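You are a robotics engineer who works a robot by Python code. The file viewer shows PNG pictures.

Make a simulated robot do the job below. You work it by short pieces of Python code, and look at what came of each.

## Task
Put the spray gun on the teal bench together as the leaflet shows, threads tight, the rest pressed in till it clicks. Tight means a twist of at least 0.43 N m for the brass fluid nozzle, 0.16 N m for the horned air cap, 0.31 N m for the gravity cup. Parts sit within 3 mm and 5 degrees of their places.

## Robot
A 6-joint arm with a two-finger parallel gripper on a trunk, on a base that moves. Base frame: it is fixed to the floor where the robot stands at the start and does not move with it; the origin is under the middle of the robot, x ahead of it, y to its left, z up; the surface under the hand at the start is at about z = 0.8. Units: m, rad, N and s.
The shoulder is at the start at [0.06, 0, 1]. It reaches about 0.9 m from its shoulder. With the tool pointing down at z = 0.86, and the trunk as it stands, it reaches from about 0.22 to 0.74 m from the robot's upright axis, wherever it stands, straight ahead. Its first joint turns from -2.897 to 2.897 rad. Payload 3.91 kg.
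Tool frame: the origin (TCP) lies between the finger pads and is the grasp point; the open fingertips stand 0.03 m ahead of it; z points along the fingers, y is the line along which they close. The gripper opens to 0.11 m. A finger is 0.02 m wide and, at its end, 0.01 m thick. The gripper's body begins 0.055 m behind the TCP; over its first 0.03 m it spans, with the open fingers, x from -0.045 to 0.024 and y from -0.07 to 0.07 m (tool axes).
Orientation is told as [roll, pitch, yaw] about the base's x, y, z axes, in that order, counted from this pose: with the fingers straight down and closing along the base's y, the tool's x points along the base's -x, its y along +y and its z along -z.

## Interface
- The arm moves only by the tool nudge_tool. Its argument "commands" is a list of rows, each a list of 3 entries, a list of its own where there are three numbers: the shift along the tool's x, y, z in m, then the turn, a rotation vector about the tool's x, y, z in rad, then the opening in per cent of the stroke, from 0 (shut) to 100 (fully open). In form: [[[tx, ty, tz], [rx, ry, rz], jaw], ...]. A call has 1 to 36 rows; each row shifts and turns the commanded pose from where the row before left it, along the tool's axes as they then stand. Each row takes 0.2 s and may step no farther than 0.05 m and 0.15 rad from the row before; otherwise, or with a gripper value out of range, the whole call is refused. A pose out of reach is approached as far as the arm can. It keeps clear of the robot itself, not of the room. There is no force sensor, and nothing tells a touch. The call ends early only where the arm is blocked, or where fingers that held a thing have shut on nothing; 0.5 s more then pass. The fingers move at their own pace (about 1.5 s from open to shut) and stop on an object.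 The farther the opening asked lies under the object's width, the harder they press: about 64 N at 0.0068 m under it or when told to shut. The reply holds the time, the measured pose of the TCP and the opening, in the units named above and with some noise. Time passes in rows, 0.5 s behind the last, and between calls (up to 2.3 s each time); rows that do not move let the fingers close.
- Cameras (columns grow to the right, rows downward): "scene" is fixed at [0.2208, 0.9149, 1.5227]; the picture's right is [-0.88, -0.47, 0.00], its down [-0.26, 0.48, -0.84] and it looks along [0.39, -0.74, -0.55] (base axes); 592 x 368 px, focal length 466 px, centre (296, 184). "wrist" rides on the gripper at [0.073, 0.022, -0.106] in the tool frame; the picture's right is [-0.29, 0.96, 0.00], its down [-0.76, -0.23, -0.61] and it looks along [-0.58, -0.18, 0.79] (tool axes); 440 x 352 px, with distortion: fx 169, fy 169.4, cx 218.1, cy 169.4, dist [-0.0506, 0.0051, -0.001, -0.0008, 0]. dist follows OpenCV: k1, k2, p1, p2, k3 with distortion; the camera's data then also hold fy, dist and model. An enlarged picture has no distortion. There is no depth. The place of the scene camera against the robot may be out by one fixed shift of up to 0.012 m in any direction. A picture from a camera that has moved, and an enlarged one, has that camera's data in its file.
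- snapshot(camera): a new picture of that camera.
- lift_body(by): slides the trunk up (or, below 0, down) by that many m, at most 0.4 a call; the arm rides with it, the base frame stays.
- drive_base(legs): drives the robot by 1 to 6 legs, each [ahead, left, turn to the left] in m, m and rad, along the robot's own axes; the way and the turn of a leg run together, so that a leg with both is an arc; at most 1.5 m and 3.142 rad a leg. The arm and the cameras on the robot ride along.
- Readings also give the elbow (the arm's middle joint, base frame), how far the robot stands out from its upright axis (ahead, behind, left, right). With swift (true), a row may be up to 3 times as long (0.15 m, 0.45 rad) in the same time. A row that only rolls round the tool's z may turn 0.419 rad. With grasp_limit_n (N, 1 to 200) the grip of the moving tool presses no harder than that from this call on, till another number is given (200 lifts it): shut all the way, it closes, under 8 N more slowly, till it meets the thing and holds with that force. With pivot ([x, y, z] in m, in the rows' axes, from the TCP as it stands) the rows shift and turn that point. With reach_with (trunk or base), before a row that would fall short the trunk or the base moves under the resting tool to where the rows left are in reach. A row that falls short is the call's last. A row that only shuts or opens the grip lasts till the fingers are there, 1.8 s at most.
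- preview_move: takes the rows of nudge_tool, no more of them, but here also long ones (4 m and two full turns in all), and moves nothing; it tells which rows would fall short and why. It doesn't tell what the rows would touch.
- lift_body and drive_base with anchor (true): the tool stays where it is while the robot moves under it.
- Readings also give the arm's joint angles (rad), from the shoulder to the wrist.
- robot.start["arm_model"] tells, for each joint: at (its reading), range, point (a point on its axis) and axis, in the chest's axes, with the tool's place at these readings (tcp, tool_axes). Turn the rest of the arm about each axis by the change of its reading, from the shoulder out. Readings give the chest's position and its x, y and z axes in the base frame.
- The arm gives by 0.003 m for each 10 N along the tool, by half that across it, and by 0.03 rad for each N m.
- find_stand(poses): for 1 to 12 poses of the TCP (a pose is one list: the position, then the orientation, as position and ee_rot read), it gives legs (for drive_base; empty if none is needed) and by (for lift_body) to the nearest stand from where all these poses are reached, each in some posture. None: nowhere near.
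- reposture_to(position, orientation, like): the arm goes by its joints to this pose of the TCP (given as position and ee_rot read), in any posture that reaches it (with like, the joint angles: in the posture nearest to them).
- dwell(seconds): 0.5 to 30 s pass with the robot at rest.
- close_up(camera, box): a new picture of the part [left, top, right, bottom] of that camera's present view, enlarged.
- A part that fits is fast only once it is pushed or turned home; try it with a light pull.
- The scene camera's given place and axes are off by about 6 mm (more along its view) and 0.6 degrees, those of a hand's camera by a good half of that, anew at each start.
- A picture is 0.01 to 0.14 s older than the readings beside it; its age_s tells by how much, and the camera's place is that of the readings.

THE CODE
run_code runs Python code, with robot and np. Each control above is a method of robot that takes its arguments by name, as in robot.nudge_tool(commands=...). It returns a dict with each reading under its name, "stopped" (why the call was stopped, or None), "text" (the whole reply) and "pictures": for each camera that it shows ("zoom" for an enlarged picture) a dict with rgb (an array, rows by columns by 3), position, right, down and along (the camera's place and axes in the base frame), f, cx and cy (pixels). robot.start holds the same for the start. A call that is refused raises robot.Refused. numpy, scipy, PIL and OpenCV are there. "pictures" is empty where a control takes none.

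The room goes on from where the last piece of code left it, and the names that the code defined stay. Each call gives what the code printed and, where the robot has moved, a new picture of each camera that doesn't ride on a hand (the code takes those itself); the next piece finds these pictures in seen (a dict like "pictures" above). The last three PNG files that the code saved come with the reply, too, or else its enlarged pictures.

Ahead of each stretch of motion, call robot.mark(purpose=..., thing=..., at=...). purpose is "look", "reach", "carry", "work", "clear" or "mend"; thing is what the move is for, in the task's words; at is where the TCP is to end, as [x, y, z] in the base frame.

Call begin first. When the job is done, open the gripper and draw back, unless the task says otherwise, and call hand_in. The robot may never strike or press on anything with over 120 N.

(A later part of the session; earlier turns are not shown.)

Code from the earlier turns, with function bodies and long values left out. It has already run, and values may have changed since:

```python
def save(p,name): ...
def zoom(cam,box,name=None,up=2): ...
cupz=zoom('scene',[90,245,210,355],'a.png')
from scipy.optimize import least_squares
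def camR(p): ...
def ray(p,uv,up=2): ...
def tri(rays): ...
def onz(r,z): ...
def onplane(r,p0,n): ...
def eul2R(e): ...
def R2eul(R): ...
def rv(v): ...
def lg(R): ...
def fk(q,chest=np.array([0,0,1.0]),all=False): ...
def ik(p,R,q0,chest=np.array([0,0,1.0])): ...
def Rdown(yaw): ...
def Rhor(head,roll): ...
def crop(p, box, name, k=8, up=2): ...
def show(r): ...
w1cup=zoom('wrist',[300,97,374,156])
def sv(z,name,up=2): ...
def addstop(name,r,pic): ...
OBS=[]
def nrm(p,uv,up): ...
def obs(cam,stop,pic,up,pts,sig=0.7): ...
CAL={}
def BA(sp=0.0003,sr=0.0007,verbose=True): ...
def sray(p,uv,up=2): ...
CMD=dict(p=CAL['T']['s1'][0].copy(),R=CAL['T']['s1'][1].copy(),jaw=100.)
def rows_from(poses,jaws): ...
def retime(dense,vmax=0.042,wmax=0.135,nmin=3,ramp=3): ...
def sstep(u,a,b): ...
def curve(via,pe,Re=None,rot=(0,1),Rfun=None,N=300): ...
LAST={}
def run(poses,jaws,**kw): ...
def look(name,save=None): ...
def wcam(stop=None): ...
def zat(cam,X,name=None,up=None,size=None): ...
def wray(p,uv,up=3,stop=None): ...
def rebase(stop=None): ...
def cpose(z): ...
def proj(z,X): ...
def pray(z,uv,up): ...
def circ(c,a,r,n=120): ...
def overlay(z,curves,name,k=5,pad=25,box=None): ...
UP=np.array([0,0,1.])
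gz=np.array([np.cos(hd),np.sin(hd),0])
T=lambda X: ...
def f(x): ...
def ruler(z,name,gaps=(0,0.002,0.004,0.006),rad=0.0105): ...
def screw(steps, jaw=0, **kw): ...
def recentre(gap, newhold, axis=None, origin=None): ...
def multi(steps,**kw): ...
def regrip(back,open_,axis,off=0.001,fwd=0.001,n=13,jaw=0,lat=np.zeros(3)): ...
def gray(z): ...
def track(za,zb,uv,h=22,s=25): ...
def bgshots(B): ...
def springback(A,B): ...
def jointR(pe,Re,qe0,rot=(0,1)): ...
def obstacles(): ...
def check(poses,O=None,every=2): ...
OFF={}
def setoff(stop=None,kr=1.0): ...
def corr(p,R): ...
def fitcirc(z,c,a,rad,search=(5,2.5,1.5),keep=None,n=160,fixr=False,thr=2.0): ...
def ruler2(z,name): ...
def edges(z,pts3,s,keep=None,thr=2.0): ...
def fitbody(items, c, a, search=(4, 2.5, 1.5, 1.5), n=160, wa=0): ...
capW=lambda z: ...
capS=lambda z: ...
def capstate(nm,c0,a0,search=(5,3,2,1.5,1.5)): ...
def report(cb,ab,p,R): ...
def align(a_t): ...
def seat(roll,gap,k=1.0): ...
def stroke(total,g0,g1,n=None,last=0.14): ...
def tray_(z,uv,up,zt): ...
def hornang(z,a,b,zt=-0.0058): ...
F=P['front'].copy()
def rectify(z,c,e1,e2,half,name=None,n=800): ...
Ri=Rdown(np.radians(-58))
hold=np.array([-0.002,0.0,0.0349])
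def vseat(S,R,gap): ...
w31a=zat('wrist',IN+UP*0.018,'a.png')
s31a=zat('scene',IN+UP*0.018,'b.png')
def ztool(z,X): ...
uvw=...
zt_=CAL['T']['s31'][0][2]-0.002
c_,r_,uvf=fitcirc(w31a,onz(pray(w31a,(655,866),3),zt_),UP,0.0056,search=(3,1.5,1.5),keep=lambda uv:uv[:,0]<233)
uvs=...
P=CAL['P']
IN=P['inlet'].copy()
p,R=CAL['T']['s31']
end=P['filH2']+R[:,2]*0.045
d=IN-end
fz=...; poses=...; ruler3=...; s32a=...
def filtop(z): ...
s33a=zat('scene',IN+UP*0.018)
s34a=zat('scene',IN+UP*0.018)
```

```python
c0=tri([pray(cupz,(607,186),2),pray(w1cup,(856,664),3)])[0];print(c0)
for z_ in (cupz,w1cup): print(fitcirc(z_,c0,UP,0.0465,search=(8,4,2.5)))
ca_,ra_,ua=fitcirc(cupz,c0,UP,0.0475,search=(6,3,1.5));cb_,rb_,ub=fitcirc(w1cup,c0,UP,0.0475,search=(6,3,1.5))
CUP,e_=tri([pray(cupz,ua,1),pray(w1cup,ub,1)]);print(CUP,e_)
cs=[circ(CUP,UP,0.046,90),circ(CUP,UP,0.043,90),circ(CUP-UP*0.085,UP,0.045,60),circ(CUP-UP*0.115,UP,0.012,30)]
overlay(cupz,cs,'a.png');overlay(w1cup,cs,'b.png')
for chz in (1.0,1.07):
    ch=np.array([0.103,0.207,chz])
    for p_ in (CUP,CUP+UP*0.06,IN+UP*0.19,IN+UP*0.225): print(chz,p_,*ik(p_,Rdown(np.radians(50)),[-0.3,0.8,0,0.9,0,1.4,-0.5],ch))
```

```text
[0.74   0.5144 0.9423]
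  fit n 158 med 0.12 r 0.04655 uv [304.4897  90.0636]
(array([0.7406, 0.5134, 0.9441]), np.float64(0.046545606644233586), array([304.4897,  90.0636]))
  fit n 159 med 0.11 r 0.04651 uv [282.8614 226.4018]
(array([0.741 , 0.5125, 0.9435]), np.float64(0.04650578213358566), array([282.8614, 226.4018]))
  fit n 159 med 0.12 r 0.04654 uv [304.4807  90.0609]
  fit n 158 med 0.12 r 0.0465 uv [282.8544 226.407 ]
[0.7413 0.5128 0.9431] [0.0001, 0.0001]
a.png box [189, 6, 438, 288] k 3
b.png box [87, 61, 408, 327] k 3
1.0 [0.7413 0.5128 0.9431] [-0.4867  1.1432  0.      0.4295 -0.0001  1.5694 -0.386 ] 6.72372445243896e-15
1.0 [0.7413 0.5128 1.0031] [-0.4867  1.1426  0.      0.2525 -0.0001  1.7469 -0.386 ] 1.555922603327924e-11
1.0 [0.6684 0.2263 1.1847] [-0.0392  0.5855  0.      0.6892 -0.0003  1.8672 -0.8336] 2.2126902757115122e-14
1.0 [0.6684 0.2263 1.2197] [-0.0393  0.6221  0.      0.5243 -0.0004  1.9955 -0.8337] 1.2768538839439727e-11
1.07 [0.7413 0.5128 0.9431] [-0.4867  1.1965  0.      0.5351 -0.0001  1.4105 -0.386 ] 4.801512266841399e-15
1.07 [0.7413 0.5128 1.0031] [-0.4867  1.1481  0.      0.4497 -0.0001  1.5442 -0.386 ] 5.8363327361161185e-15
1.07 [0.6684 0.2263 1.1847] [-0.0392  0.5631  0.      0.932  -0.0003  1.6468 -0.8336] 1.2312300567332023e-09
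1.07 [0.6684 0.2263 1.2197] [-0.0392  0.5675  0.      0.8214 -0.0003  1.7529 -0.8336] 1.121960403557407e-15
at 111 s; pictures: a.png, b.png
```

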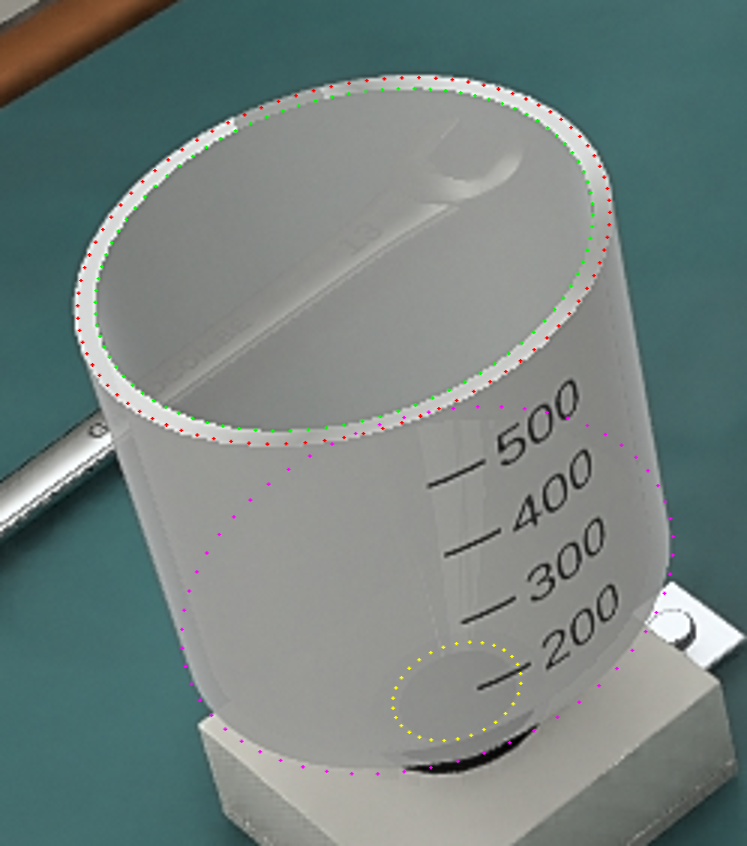

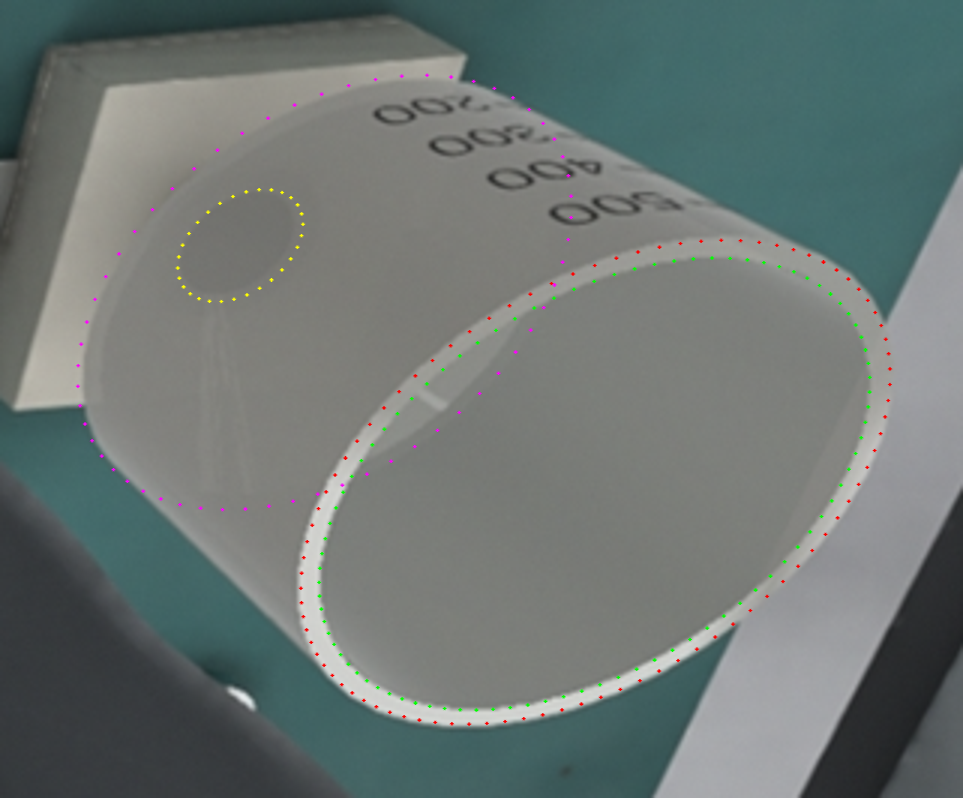

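```python
obs('s',None,cupz,1,{'cup0':ua},0.4);obs('w','s1',w1cup,1,{'cup0':ub},0.4)
cur=(CMD['p'].copy(),CMD['R'].copy())
robot.mark(purpose='clear',thing='paint filter',at=(CMD['p']+UP*0.06).tolist())
r=run([cur],28);ra=r
r=robot.lift_body(by=0.06);show(r);LAST['r']=r;CMD['p']=CMD['p']+UP*0.06;print(np.array(r['position'])-CMD['p'],r['chest position'])
look('s35');s35a=zat('scene',IN+UP*0.018,'c.png');print(filtop(s35a))
p_,R_=CAL['T']['s35'];CMD['p']=(p_+np.array(r['position']))/2;CMD['R']=R_@rv(0.5*lg(R_.T@eul2R(r['ee_rot'])))
Rcup=Rdown(np.radians(50));hov=CUP+UP*0.05;pc=CMD['p']
dense=curve([[0.70,0.36,1.10],hov+[-0.003,-0.012,0.06]],hov,Rcup,rot=(0.0,1.0))
poses,u=retime(dense,vmax=0.04,wmax=0.145);check(poses,obstacles(),3)
jaws=28+72*sstep(u,0.05,0.7)
pv=robot.preview_move(commands=rows_from(poses,jaws))['text'];print(pv)
if 'every row' in pv:
    robot.mark(purpose='reach',thing='gravity cup',at=(CUP-UP*0.01).tolist())
    r=run(poses,jaws)
    look('s36');w36a=zat('wrist',CUP,'a.png',size=170);s36a=zat('scene',CUP+UP*0.005,'b.png',size=130)
```

```text
t 111.3 pos [0.665, 0.2255, 1.0316] rot [0.004, -0.003, -1.014] gap 0.0308 q [-0.035, 0.583, 0.0, 1.145, 0.0, 1.408, 1.051] stop None
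 rows 1 err [-0.0005  0.0007 -0.0003] [-0.0021 -0.0037 -0.0016] chest [0.103, 0.2068, 0.9988]
t 112.6 pos [0.6649, 0.2259, 1.0911] rot [0.003, -0.001, -1.014] gap 0.0308 q [-0.035, 0.585, 0.0, 1.145, 0.0, 1.408, 1.051] stop None
[-0.0006  0.0011 -0.0008] [0.1025, 0.2056, 1.0589]
 cam-derived err [ 0.0007  0.0019 -0.0006] [-0.0047 -0.0008 -0.0001]
  fit n 92 med 0.12 r 0.0056 uv [291.5493 144.3004]
0.3748291384031921
0 [0.669 0.238 1.092] [-0.07  0.6   0.    1.13 -0.    1.42  1.07] 0.0 low 1.047 near 0.054
3 [0.688 0.314 1.093] [-0.2   0.68  0.    0.99 -0.    1.47  0.88] 0.0 low 1.048 near 0.089
6 [0.702 0.366 1.09 ] [-0.29  0.76  0.    0.87 -0.    1.51  0.56] 0.0 low 1.045 near 0.123
9 [0.714 0.413 1.082] [-0.36  0.85  0.    0.73 -0.    1.56  0.23] 0.0 low 1.037 near 0.128
12 [0.728 0.461 1.063] [-0.43  0.97  0.    0.57 -0.    1.6  -0.11] 0.0 low 1.018 near 0.152
15 [0.741 0.51  1.005] [-0.48  1.14  0.    0.43 -0.    1.57 -0.38] 0.0 low 0.96 near 0.186
16 [0.741 0.513 0.993] [-0.49  1.15  0.    0.44 -0.    1.55 -0.38] 0.0 low 0.948 near 0.183
every row is in reach
t 116.5 pos [0.7418, 0.5146, 0.9918] rot [0.001, 0.002, 0.876] gap 0.1102 q [-0.485, 1.15, 0.0, 0.442, -0.002, 1.55, -0.387] stop None
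 rows 17 err [ 0.0005  0.0018 -0.0013] [-0.0009  0.0021  0.0033] chest [0.1019, 0.208, 1.0591]
 cam-derived err [-0.0012  0.003  -0.0022] [-0.0028  0.0019  0.0037]
at 116 s; pictures: scene, c.png, a.png, b.png
```

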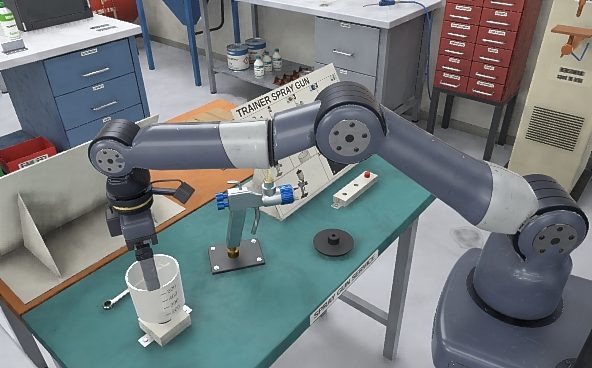

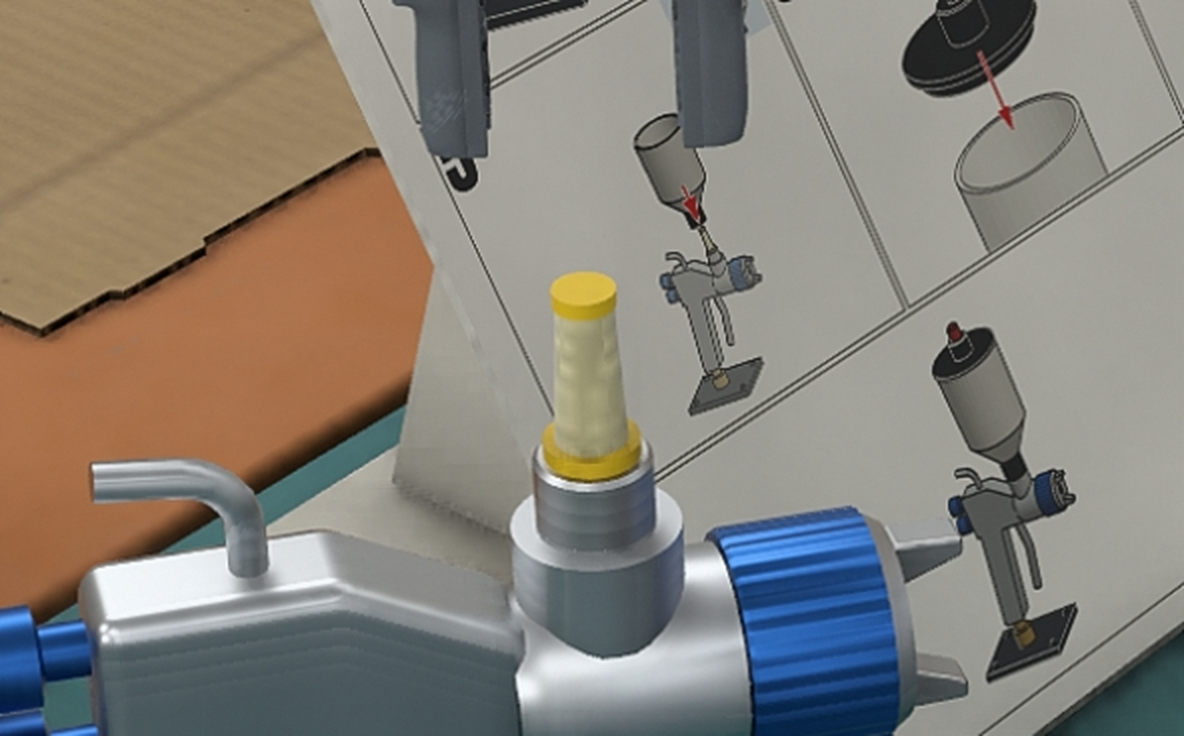

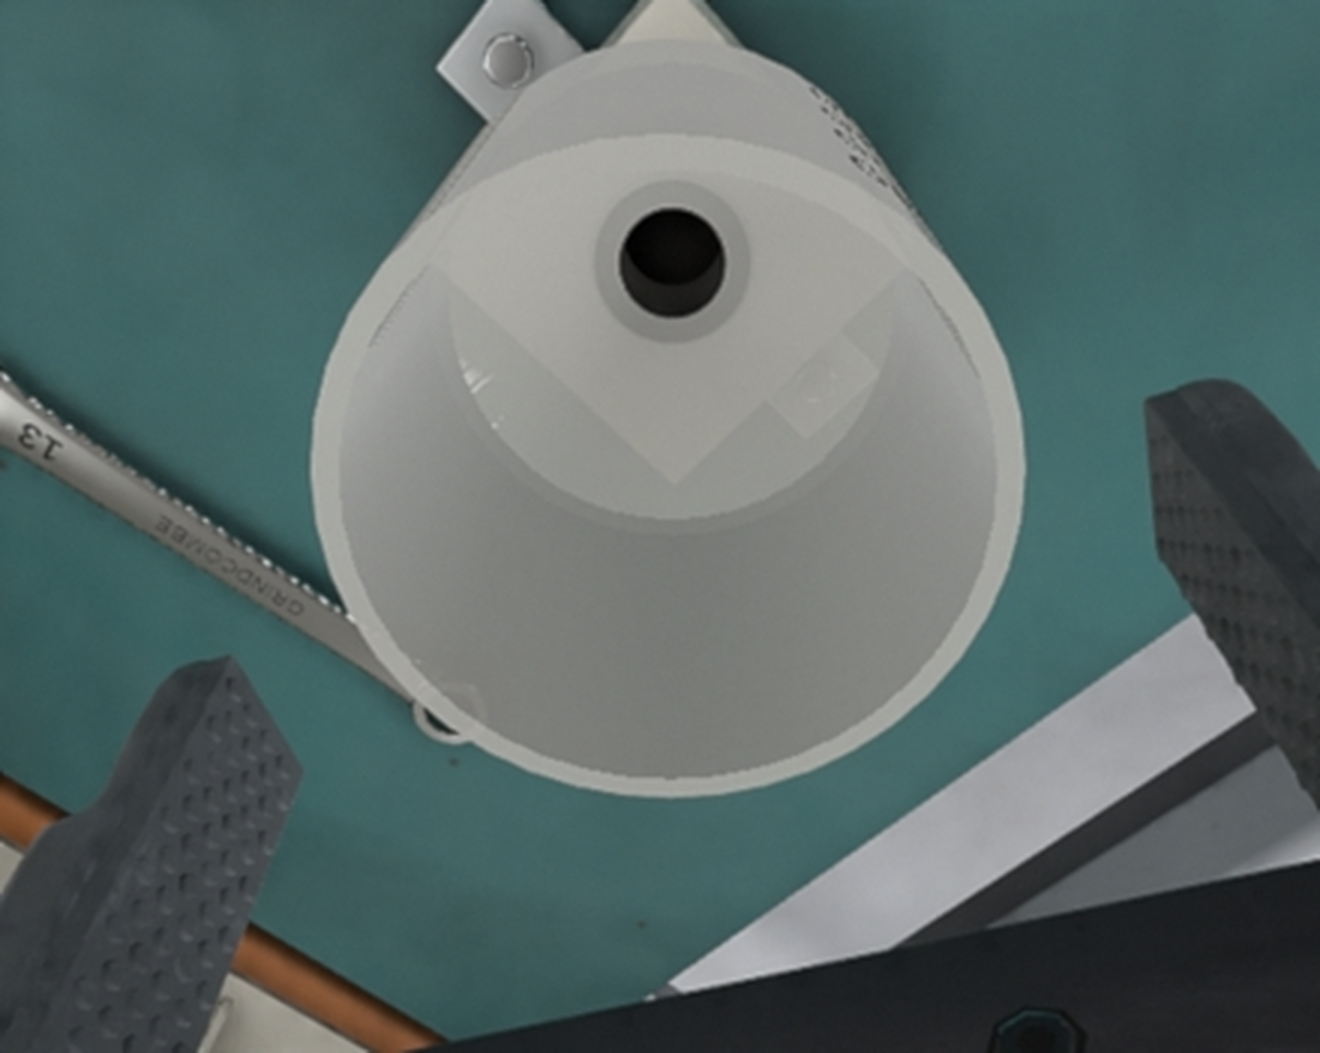

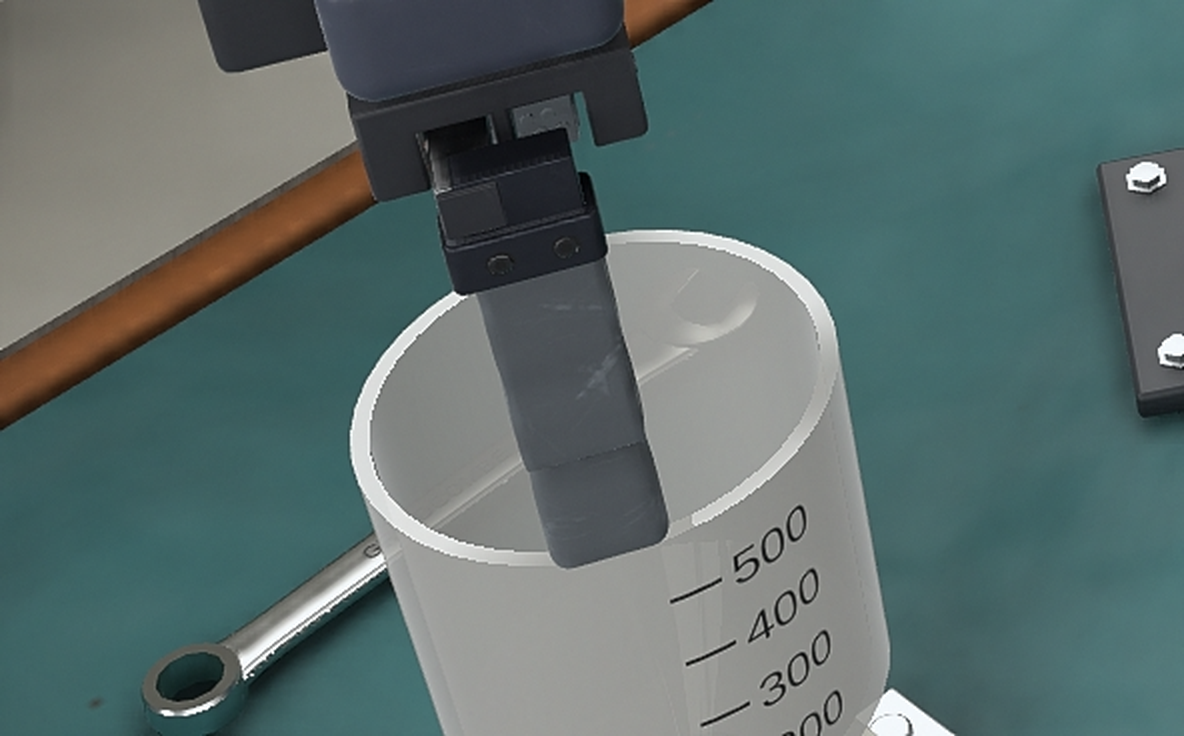

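```python
c_,r_,uvw=fitcirc(w36a,onz(pray(w36a,(668,432),3),CUP[2]),UP,0.0465,search=(4,2.5,1.5,1.5))
obs('w','s36',w36a,1,{'cup0':uvw},0.4);obs('w','s36',w36a,3,{'cupb1':(508,62),('F',1,-1):(232,655),('F',-1,-1):(303,770),('F',1,1):(1144,401)},0.8)
BA(0.0008,0.0012,verbose=False);P=CAL['P'];CUP=P['cup0'].copy();IN=P['inlet'].copy();setoff();print(CUP,IN)
cn,rn,uvn=fitcirc(w36a,onz(pray(w36a,(672,263),3),CUP[2]-0.115),UP,0.011,search=(3,1.5));print('neck - rim',cn-CUP)
overlay(w36a,[circ(CUP,UP,0.0465),circ(cn,UP,rn,30)],'c.png')
tgt,Rg=corr(CUP-UP*0.010,Rcup)
poses,u=retime(curve([tgt+[0,0,0.04]],tgt,Rg),vmax=0.02,ramp=2)
jaws=[100]*len(poses)+[97,0];poses+=[poses[-1]]*2
if np.linalg.norm(OFF['p'])<0.005:
    robot.mark(purpose='reach',thing='gravity cup',at=tgt.tolist())
    r=run(poses,jaws,grasp_limit_n=28)
    look('s37');w37a=zat('wrist',CUP-UP*0.02,'a.png',size=200);s37a=zat('scene',CUP-UP*0.03,'b.png',size=150)
```

```text
fit n 25 med 0.56 r 0.04656 uv [220.9787 146.3742]
true-cmd [ 0.0005  0.0028 -0.001 ] [-0.0025  0.0017  0.0033]
[0.7406 0.512  0.9432] [0.6682 0.2262 0.9947]
  fit n 160 med 0.02 r 0.01073 uv [224.1712  88.263 ]
neck - rim [ 0.0004  0.001  -0.1148]
c.png box [77, 15, 365, 287] k 3
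t 119.0 pos [0.74, 0.511, 0.9354] rot [-0.004, 0.004, 0.874] gap 0.0918 q [-0.48, 1.187, 0.0, 0.543, -0.003, 1.414, -0.389] stop None
 rows 6 err [-0.0001  0.0018  0.0012] [-0.0082  0.0012  0.0047] chest [0.102, 0.208, 1.0591]
 cam-derived err [0.001  0.0034 0.0011] [-0.0077  0.0025  0.0041]
at 119 s; pictures: scene, c.png, a.png, b.png
```

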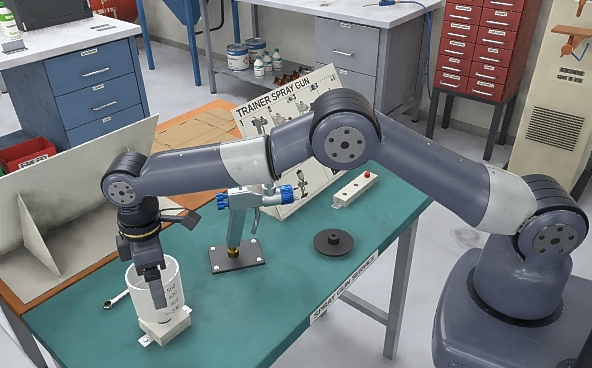

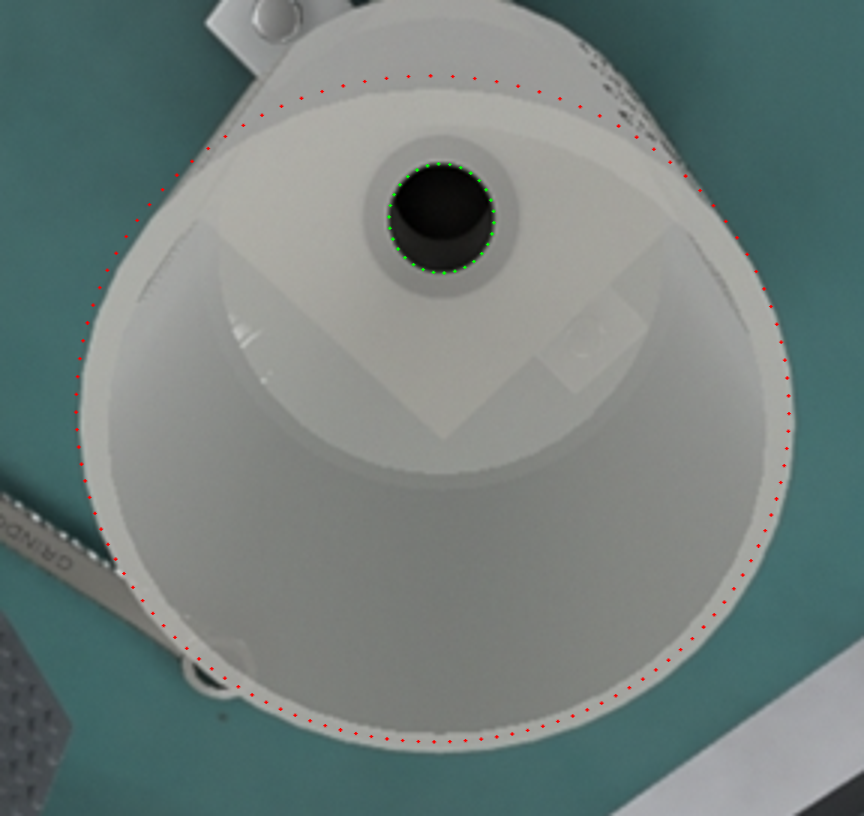

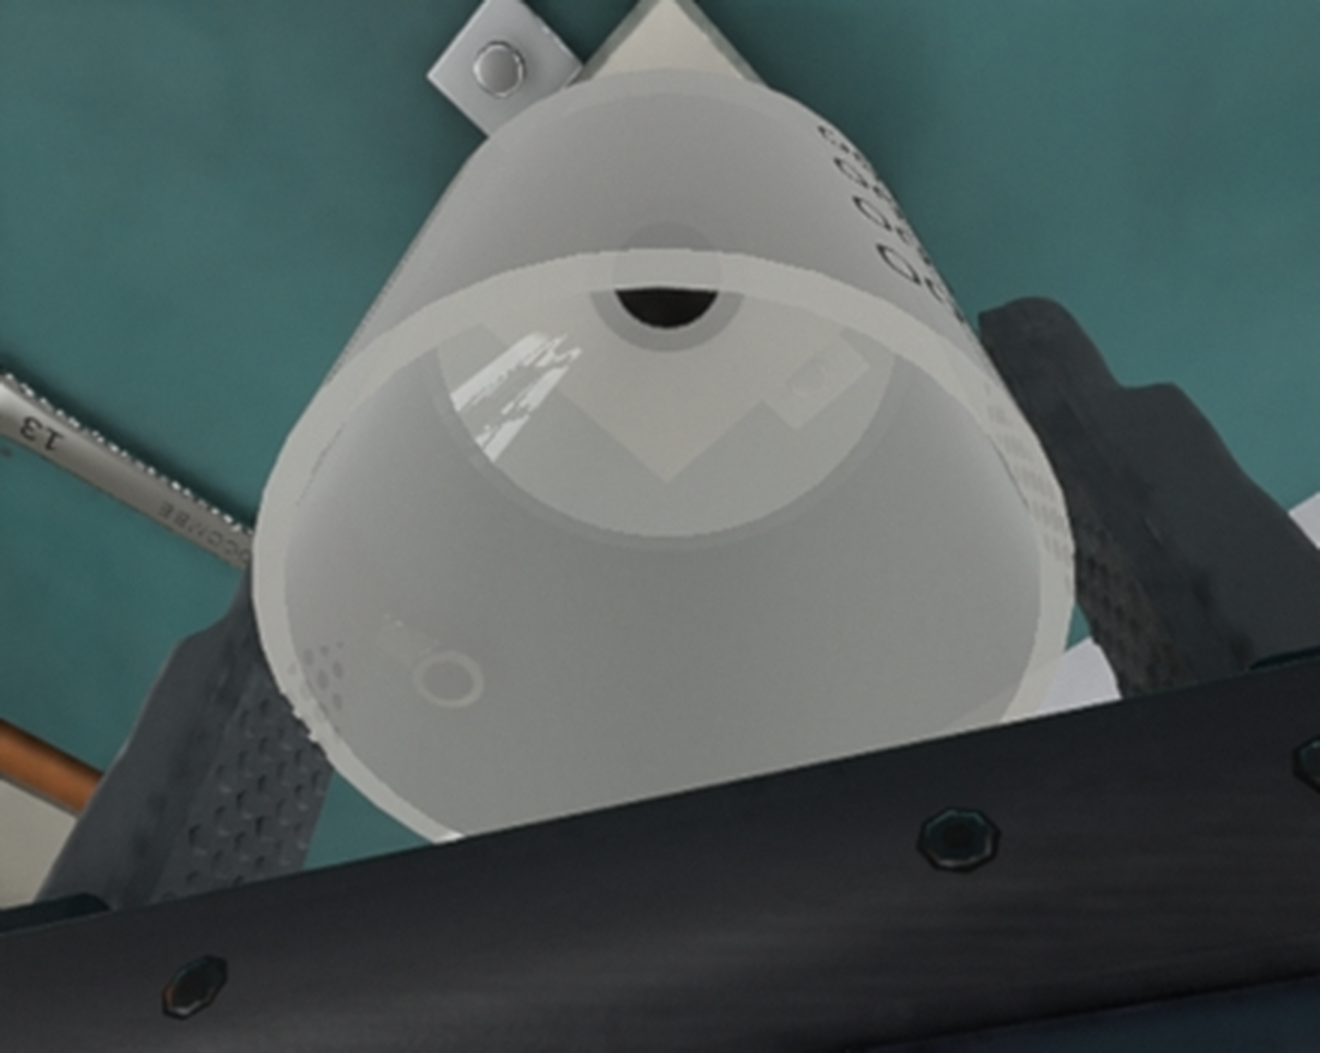

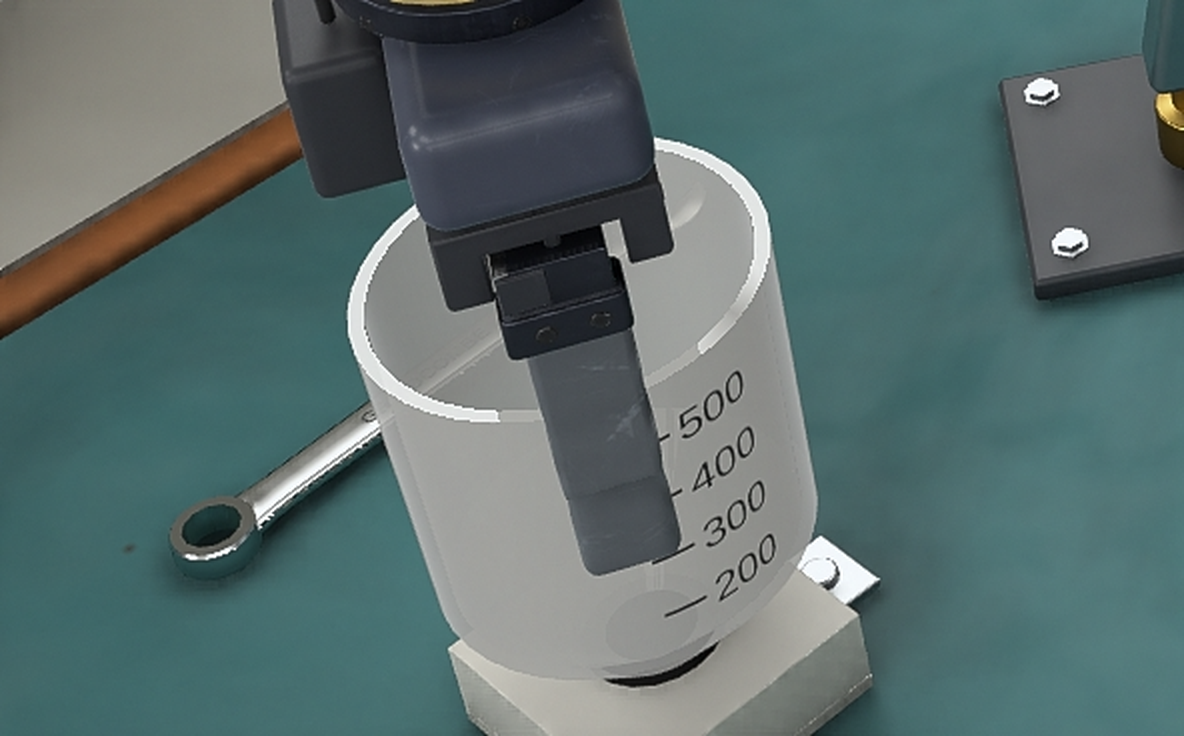

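```python
OBS[:]=[o for o in OBS if not(o[2]=='cup0' and o[1]=='s36')]
c_,r_,uvw=fitcirc(w36a,onz(pray(w36a,(668,451),3),CUP[2]),UP,0.0465,search=(3,2.5,1.5,1.5))
obs('w','s36',w36a,1,{'cup0':uvw},0.4);obs('w','s37',w37a,3,{'cupb1':(498,70)},0.8)
c_,r_,uvw=fitcirc(w37a,onz(pray(w37a,(664,628),3),CUP[2]),UP,0.0465,search=(5,3,1.5,1.5));overlay(w37a,[circ(c_,UP,r_)],'c.png')
BA(0.0008,0.0012,verbose=False);P=CAL['P'];CUP=P['cup0'].copy();IN=P['inlet'].copy();print(CUP,IN)
OFF['p']=np.array([0.0005,0.0,-0.0005]);OFF['w']=np.array([-0.001,0.001,0])
hv,Rv=corr(IN+UP*0.181,Rcup);pc=CMD['p']
dense=curve([pc+[0,0,0.10],[0.695,0.41,1.19],hv+[0.003,0.03,0.025]],hv,Rv,rot=(0.2,0.9))
poses,u=retime(dense,vmax=0.035,ramp=4);check(poses,obstacles(),1)
pv=robot.preview_move(commands=rows_from(poses,[0]*len(poses)))['text'];print(pv)
```

```text
fit n 34 med 0.53 r 0.04685 uv [223.1471 152.8575]
  fit n 108 med 0.35 r 0.04652 uv [220.6353 216.0682]
c.png box [59, 57, 383, 325] k 3
[0.7403 0.5124 0.9433] [0.6682 0.2263 0.9947]
0 [0.74  0.509 0.942] [-0.48  1.17  0.    0.55  0.    1.42 -0.39] 0.0 low 0.897 near 0.157
1 [0.74  0.508 0.959] [-0.48  1.16  0.    0.53  0.    1.45 -0.39] 0.0 low 0.914 near 0.162
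2 [0.739 0.506 0.984] [-0.48  1.13  0.    0.51  0.    1.5  -0.39] 0.0 low 0.939 near 0.171
3 [0.736 0.5   1.016] [-0.47  1.09  0.    0.5   0.    1.56 -0.4 ] 0.0 low 0.971 near 0.18
4 [0.732 0.491 1.047] [-0.46  1.04  0.    0.49  0.    1.61 -0.41] 0.0 low 1.002 near 0.18
5 [0.726 0.479 1.078] [-0.45  0.99  0.    0.49  0.    1.65 -0.42] 0.0 low 1.033 near 0.182
6 [0.719 0.463 1.106] [-0.43  0.94  0.    0.51  0.    1.69 -0.44] 0.0 low 1.061 near 0.187
7 [0.711 0.445 1.132] [-0.41  0.88  0.    0.53  0.    1.73 -0.46] 0.0 low 1.087 near 0.194
8 [0.704 0.423 1.156] [-0.38  0.83  0.    0.56  0.    1.76 -0.49] 0.0 low 1.111 near 0.202
9 [0.696 0.398 1.175] [-0.34  0.77  0.    0.6   0.    1.77 -0.53] 0.0 low 1.13 near 0.209
10 [0.689 0.368 1.189] [-0.3   0.72  0.    0.65  0.    1.78 -0.58] 0.0 low 1.144 near 0.207
11 [0.683 0.337 1.195] [-0.24  0.67  0.    0.71  0.    1.77 -0.63] 0.0 low 1.15 near 0.191
12 [0.678 0.304 1.197] [-0.18  0.63  0.    0.77  0.    1.75 -0.69] 0.0 low 1.152 near 0.175
13 [0.673 0.272 1.194] [-0.12  0.59  0.    0.82  0.    1.72 -0.75] 0.0 low 1.149 near 0.161
14 [0.67  0.248 1.188] [-0.08  0.58  0.    0.87  0.    1.69 -0.79] 0.0 low 1.143 near 0.15
15 [0.668 0.233 1.181] [-0.05  0.57  0.    0.91  0.    1.67 -0.82] 0.0 low 1.136 near 0.141
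16 [0.668 0.226 1.176] [-0.04  0.56  0.    0.92  0.    1.65 -0.84] 0.0 low 1.131 near 0.137
every row is in reach
at 119 s; pictures: scene, c.png
```

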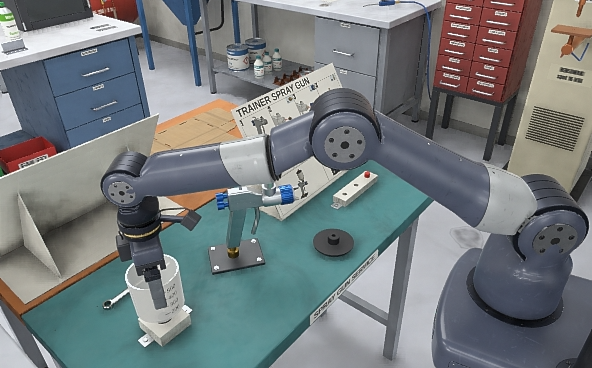

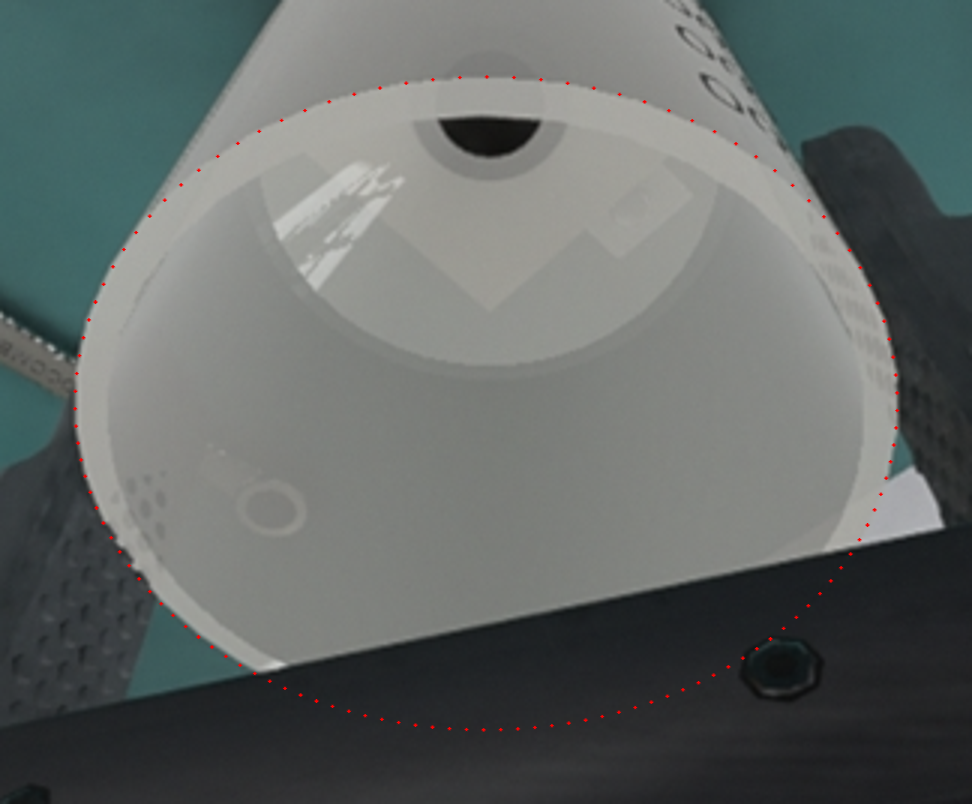

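```python
OBS[:]=[o for o in OBS if not(o[2]=='cup0' and o[1]=='s36')]
c0=np.mean([onz(pray(w36a,uv,3),CUP[2]) for uv in ((668,134),(668,797))],0)
c_,r_,uvw=fitcirc(w36a,c0,UP,0.0465,search=(3,2.5,1.5,1.5));obs('w','s36',w36a,1,{'cup0':uvw},0.4)
robot.mark(purpose='carry',thing='gravity cup',at=(IN+UP*0.125).tolist())
r=run(poses,0)
w38=look('s38');w38a=zat('wrist',IN+UP*0.10,'a.png',size=200);s38a=zat('scene',IN+UP*0.04,'b.png');s38b=zat('scene',IN+UP*0.12,'c.png',size=190)
```

```text
fit n 157 med 0.12 r 0.04685 uv [222.6565 173.9223]
t 122.9 pos [0.6674, 0.226, 1.1771] rot [0.002, -0.002, 0.875] gap 0.0917 q [-0.033, 0.56, 0.0, 0.925, 0.002, 1.656, -0.838] stop None
 rows 17 err [-0.0003 -0.0003  0.0009] [0.0018 0.0012 0.0023] chest [0.103, 0.207, 1.0585]
 cam-derived err [ 0.0001 -0.0003  0.0004] [0.0007 0.0027 0.0014]
at 123 s; pictures: scene, a.png, b.png, c.png
```

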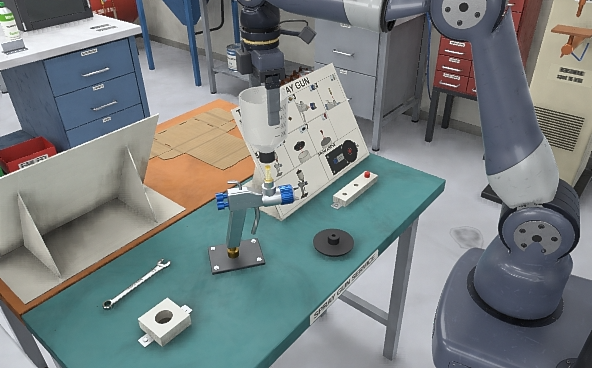

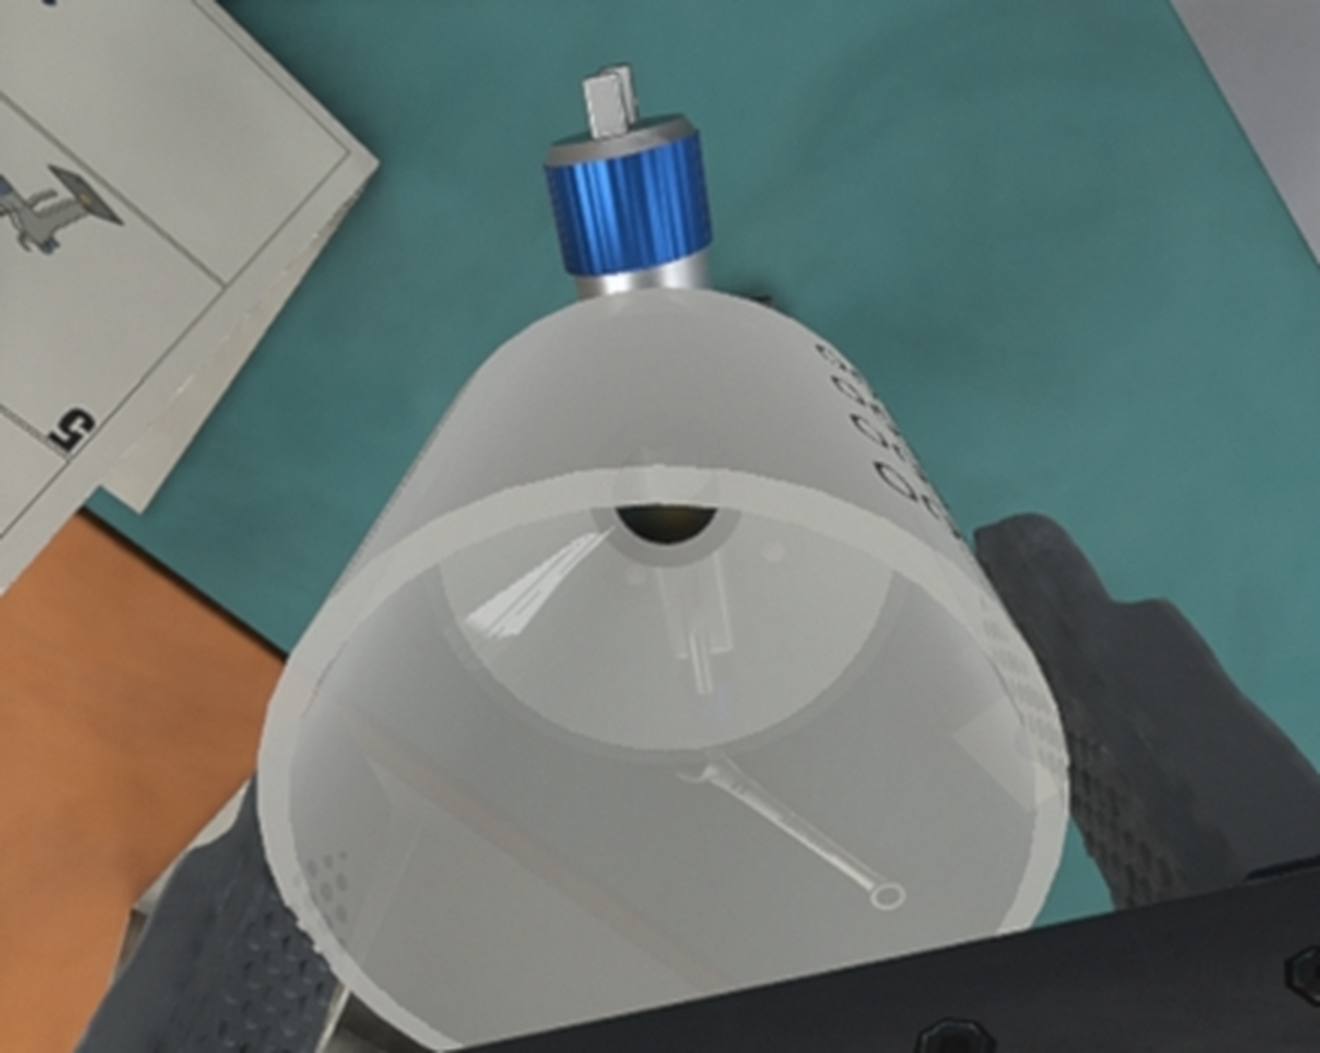

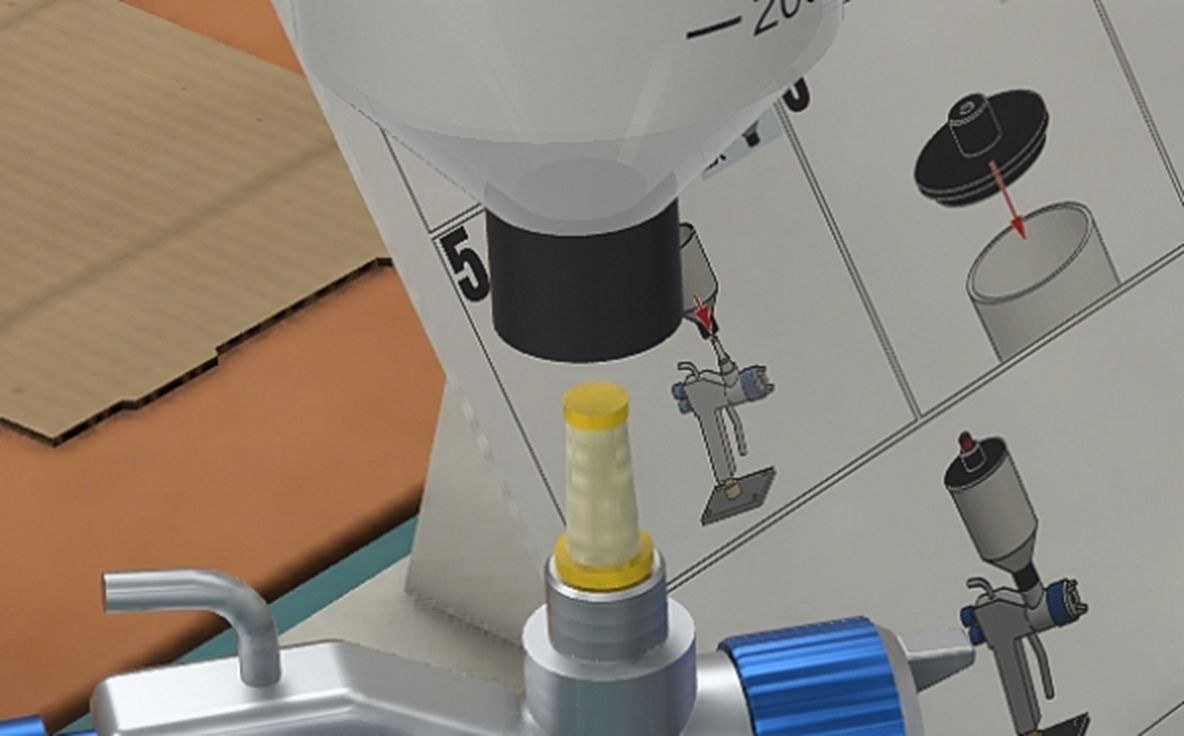

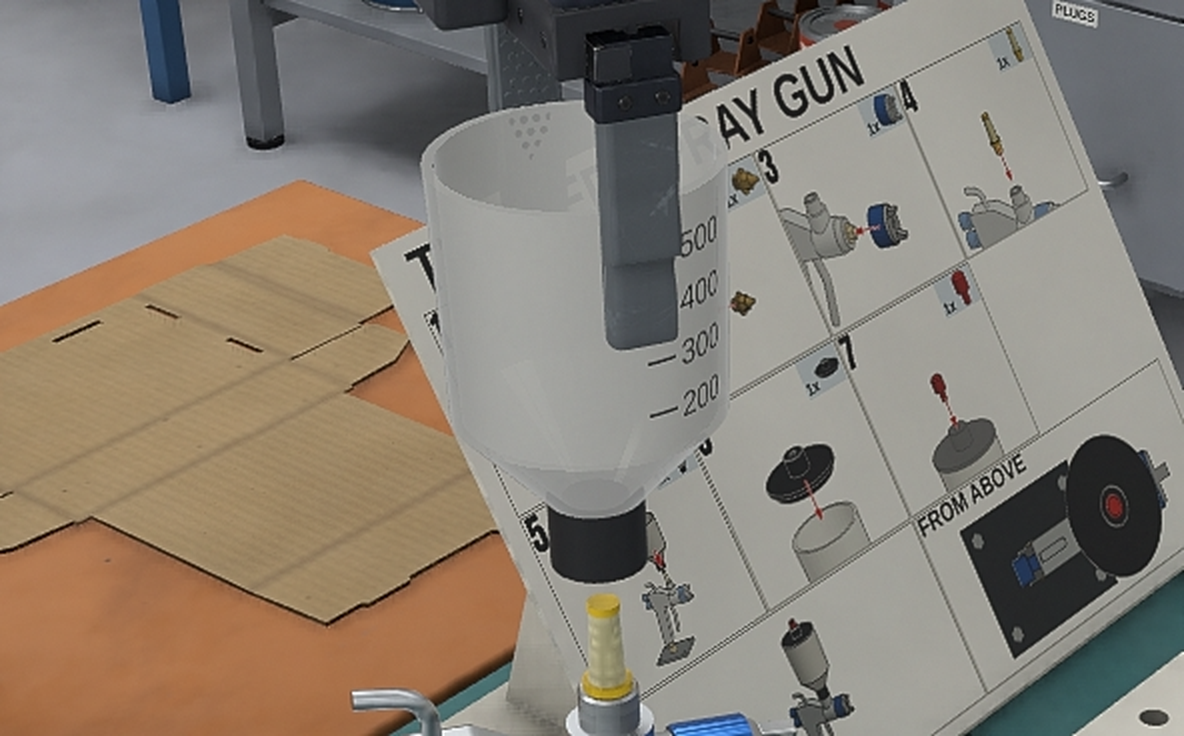

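```python
w38b=zat('wrist',F-gz*0.005,size=74);w38c=zat('wrist',IN+UP*0.07,'c.png',size=74)
p38,R38=CAL['T']['s38'];F=P['front'].copy();SEAT=F+gz*0.012;CF=SEAT-gz*0.0303
def fitshift(z,items,search=(4,2.5,1.5,1.5),n=160):
    # items: (centre, axis, radius, mode); fits a shift across the line of sight
    o,Rc=cpose(z);d=np.zeros(3);v=items[0][0]-o;v/=np.linalg.norm(v);e1=np.cross(v,Rc[:,1]);e1/=np.linalg.norm(e1);E2=np.stack([e1,np.cross(v,e1)],1)
    for s in search:
        D=[]
        for c,a,rad,mode in items:
            X=circ(c+d,a,rad,n);rr=(X-c-d)/rad;vv=(o-X)/np.linalg.norm(o-X,axis=1)[:,None]
            D.append(edges(z,X,s,None if mode=='all' else ((rr*vv).sum(1)>-0.02 if mode=='near' else mode(proj(z,X)))))
        f=lambda x:np.concatenate([((proj(z,circ(c+d+E2@x,a,rad,n))-E)*nn).sum(1)[ok] for (c,a,rad,m),(E,nn,ok) in zip(items,D)])
        so=least_squares(f,np.zeros(2),x_scale=1e-3,loss='cauchy',f_scale=0.6);d=d+E2@so.x
    print('  shift n',[int(x[2].sum()) for x in D],'med',round(np.median(np.abs(so.fun)),2),d);return d
capI=[(CF,gz,0.018,'near'),(CF+gz*0.004,gz,0.0207,'near'),(CF+gz*0.03,gz,0.0207,'near')]
d=fitshift(w38b,capI,search=(6,4,2.5,1.5))
overlay(w38b,[circ(c+d,a,rad,70) for c,a,rad,m in capI],'a.png',pad=60)
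cupW=lambda za,zb:[(za,0,0.0465,'all'),(zb,0.115,0.0107,lambda uv:uv[:,1]>uv[:,1].mean()+12)]
cupS=lambda za,zb:[(za,0.140,0.016,'near'),(za,0.115,0.016,'near'),(zb,0,0.0465,lambda uv:(uv[:,0]<285)&((uv[:,1]<82)))]
c0=p38+R38@tray_(w37a,(220.6,216.07),1,-0.008)
cc,aa=fitbody(cupW(w38a,w38c)+cupS(s38a,s38b),c0,R38[:,2],search=(6,4,2.5,1.5,1.5))
print(R38.T@(cc-p38),R38.T@aa,cc+aa*0.14-IN,aa)
overlay(s38a,[circ(cc+aa*h,aa,0.016,60) for h in (0.115,0.14)],'b.png')
overlay(w38c,[circ(cc+aa*0.115,aa,0.0107,60),circ(IN+UP*0.0333+d,UP,0.0056,30)],'c.png',pad=60)
```

```text
shift n [69, 72, 77] med 0.24 [-0.0002 -0.0003 -0.    ]
a.png box [87, 52, 357, 317] k 4
  body n [108, 68, 78, 17, 40] med 0.25
[-0.0018 -0.0001 -0.0094] [0.0028 0.0161 0.9999] [-0.0013  0.0024  0.0513] [-0.0158  0.0099 -0.9998]
b.png box [217, 44, 367, 206] k 6
c.png box [118, 43, 336, 297] k 4
at 123 s; pictures: a.png, b.png, c.png
```

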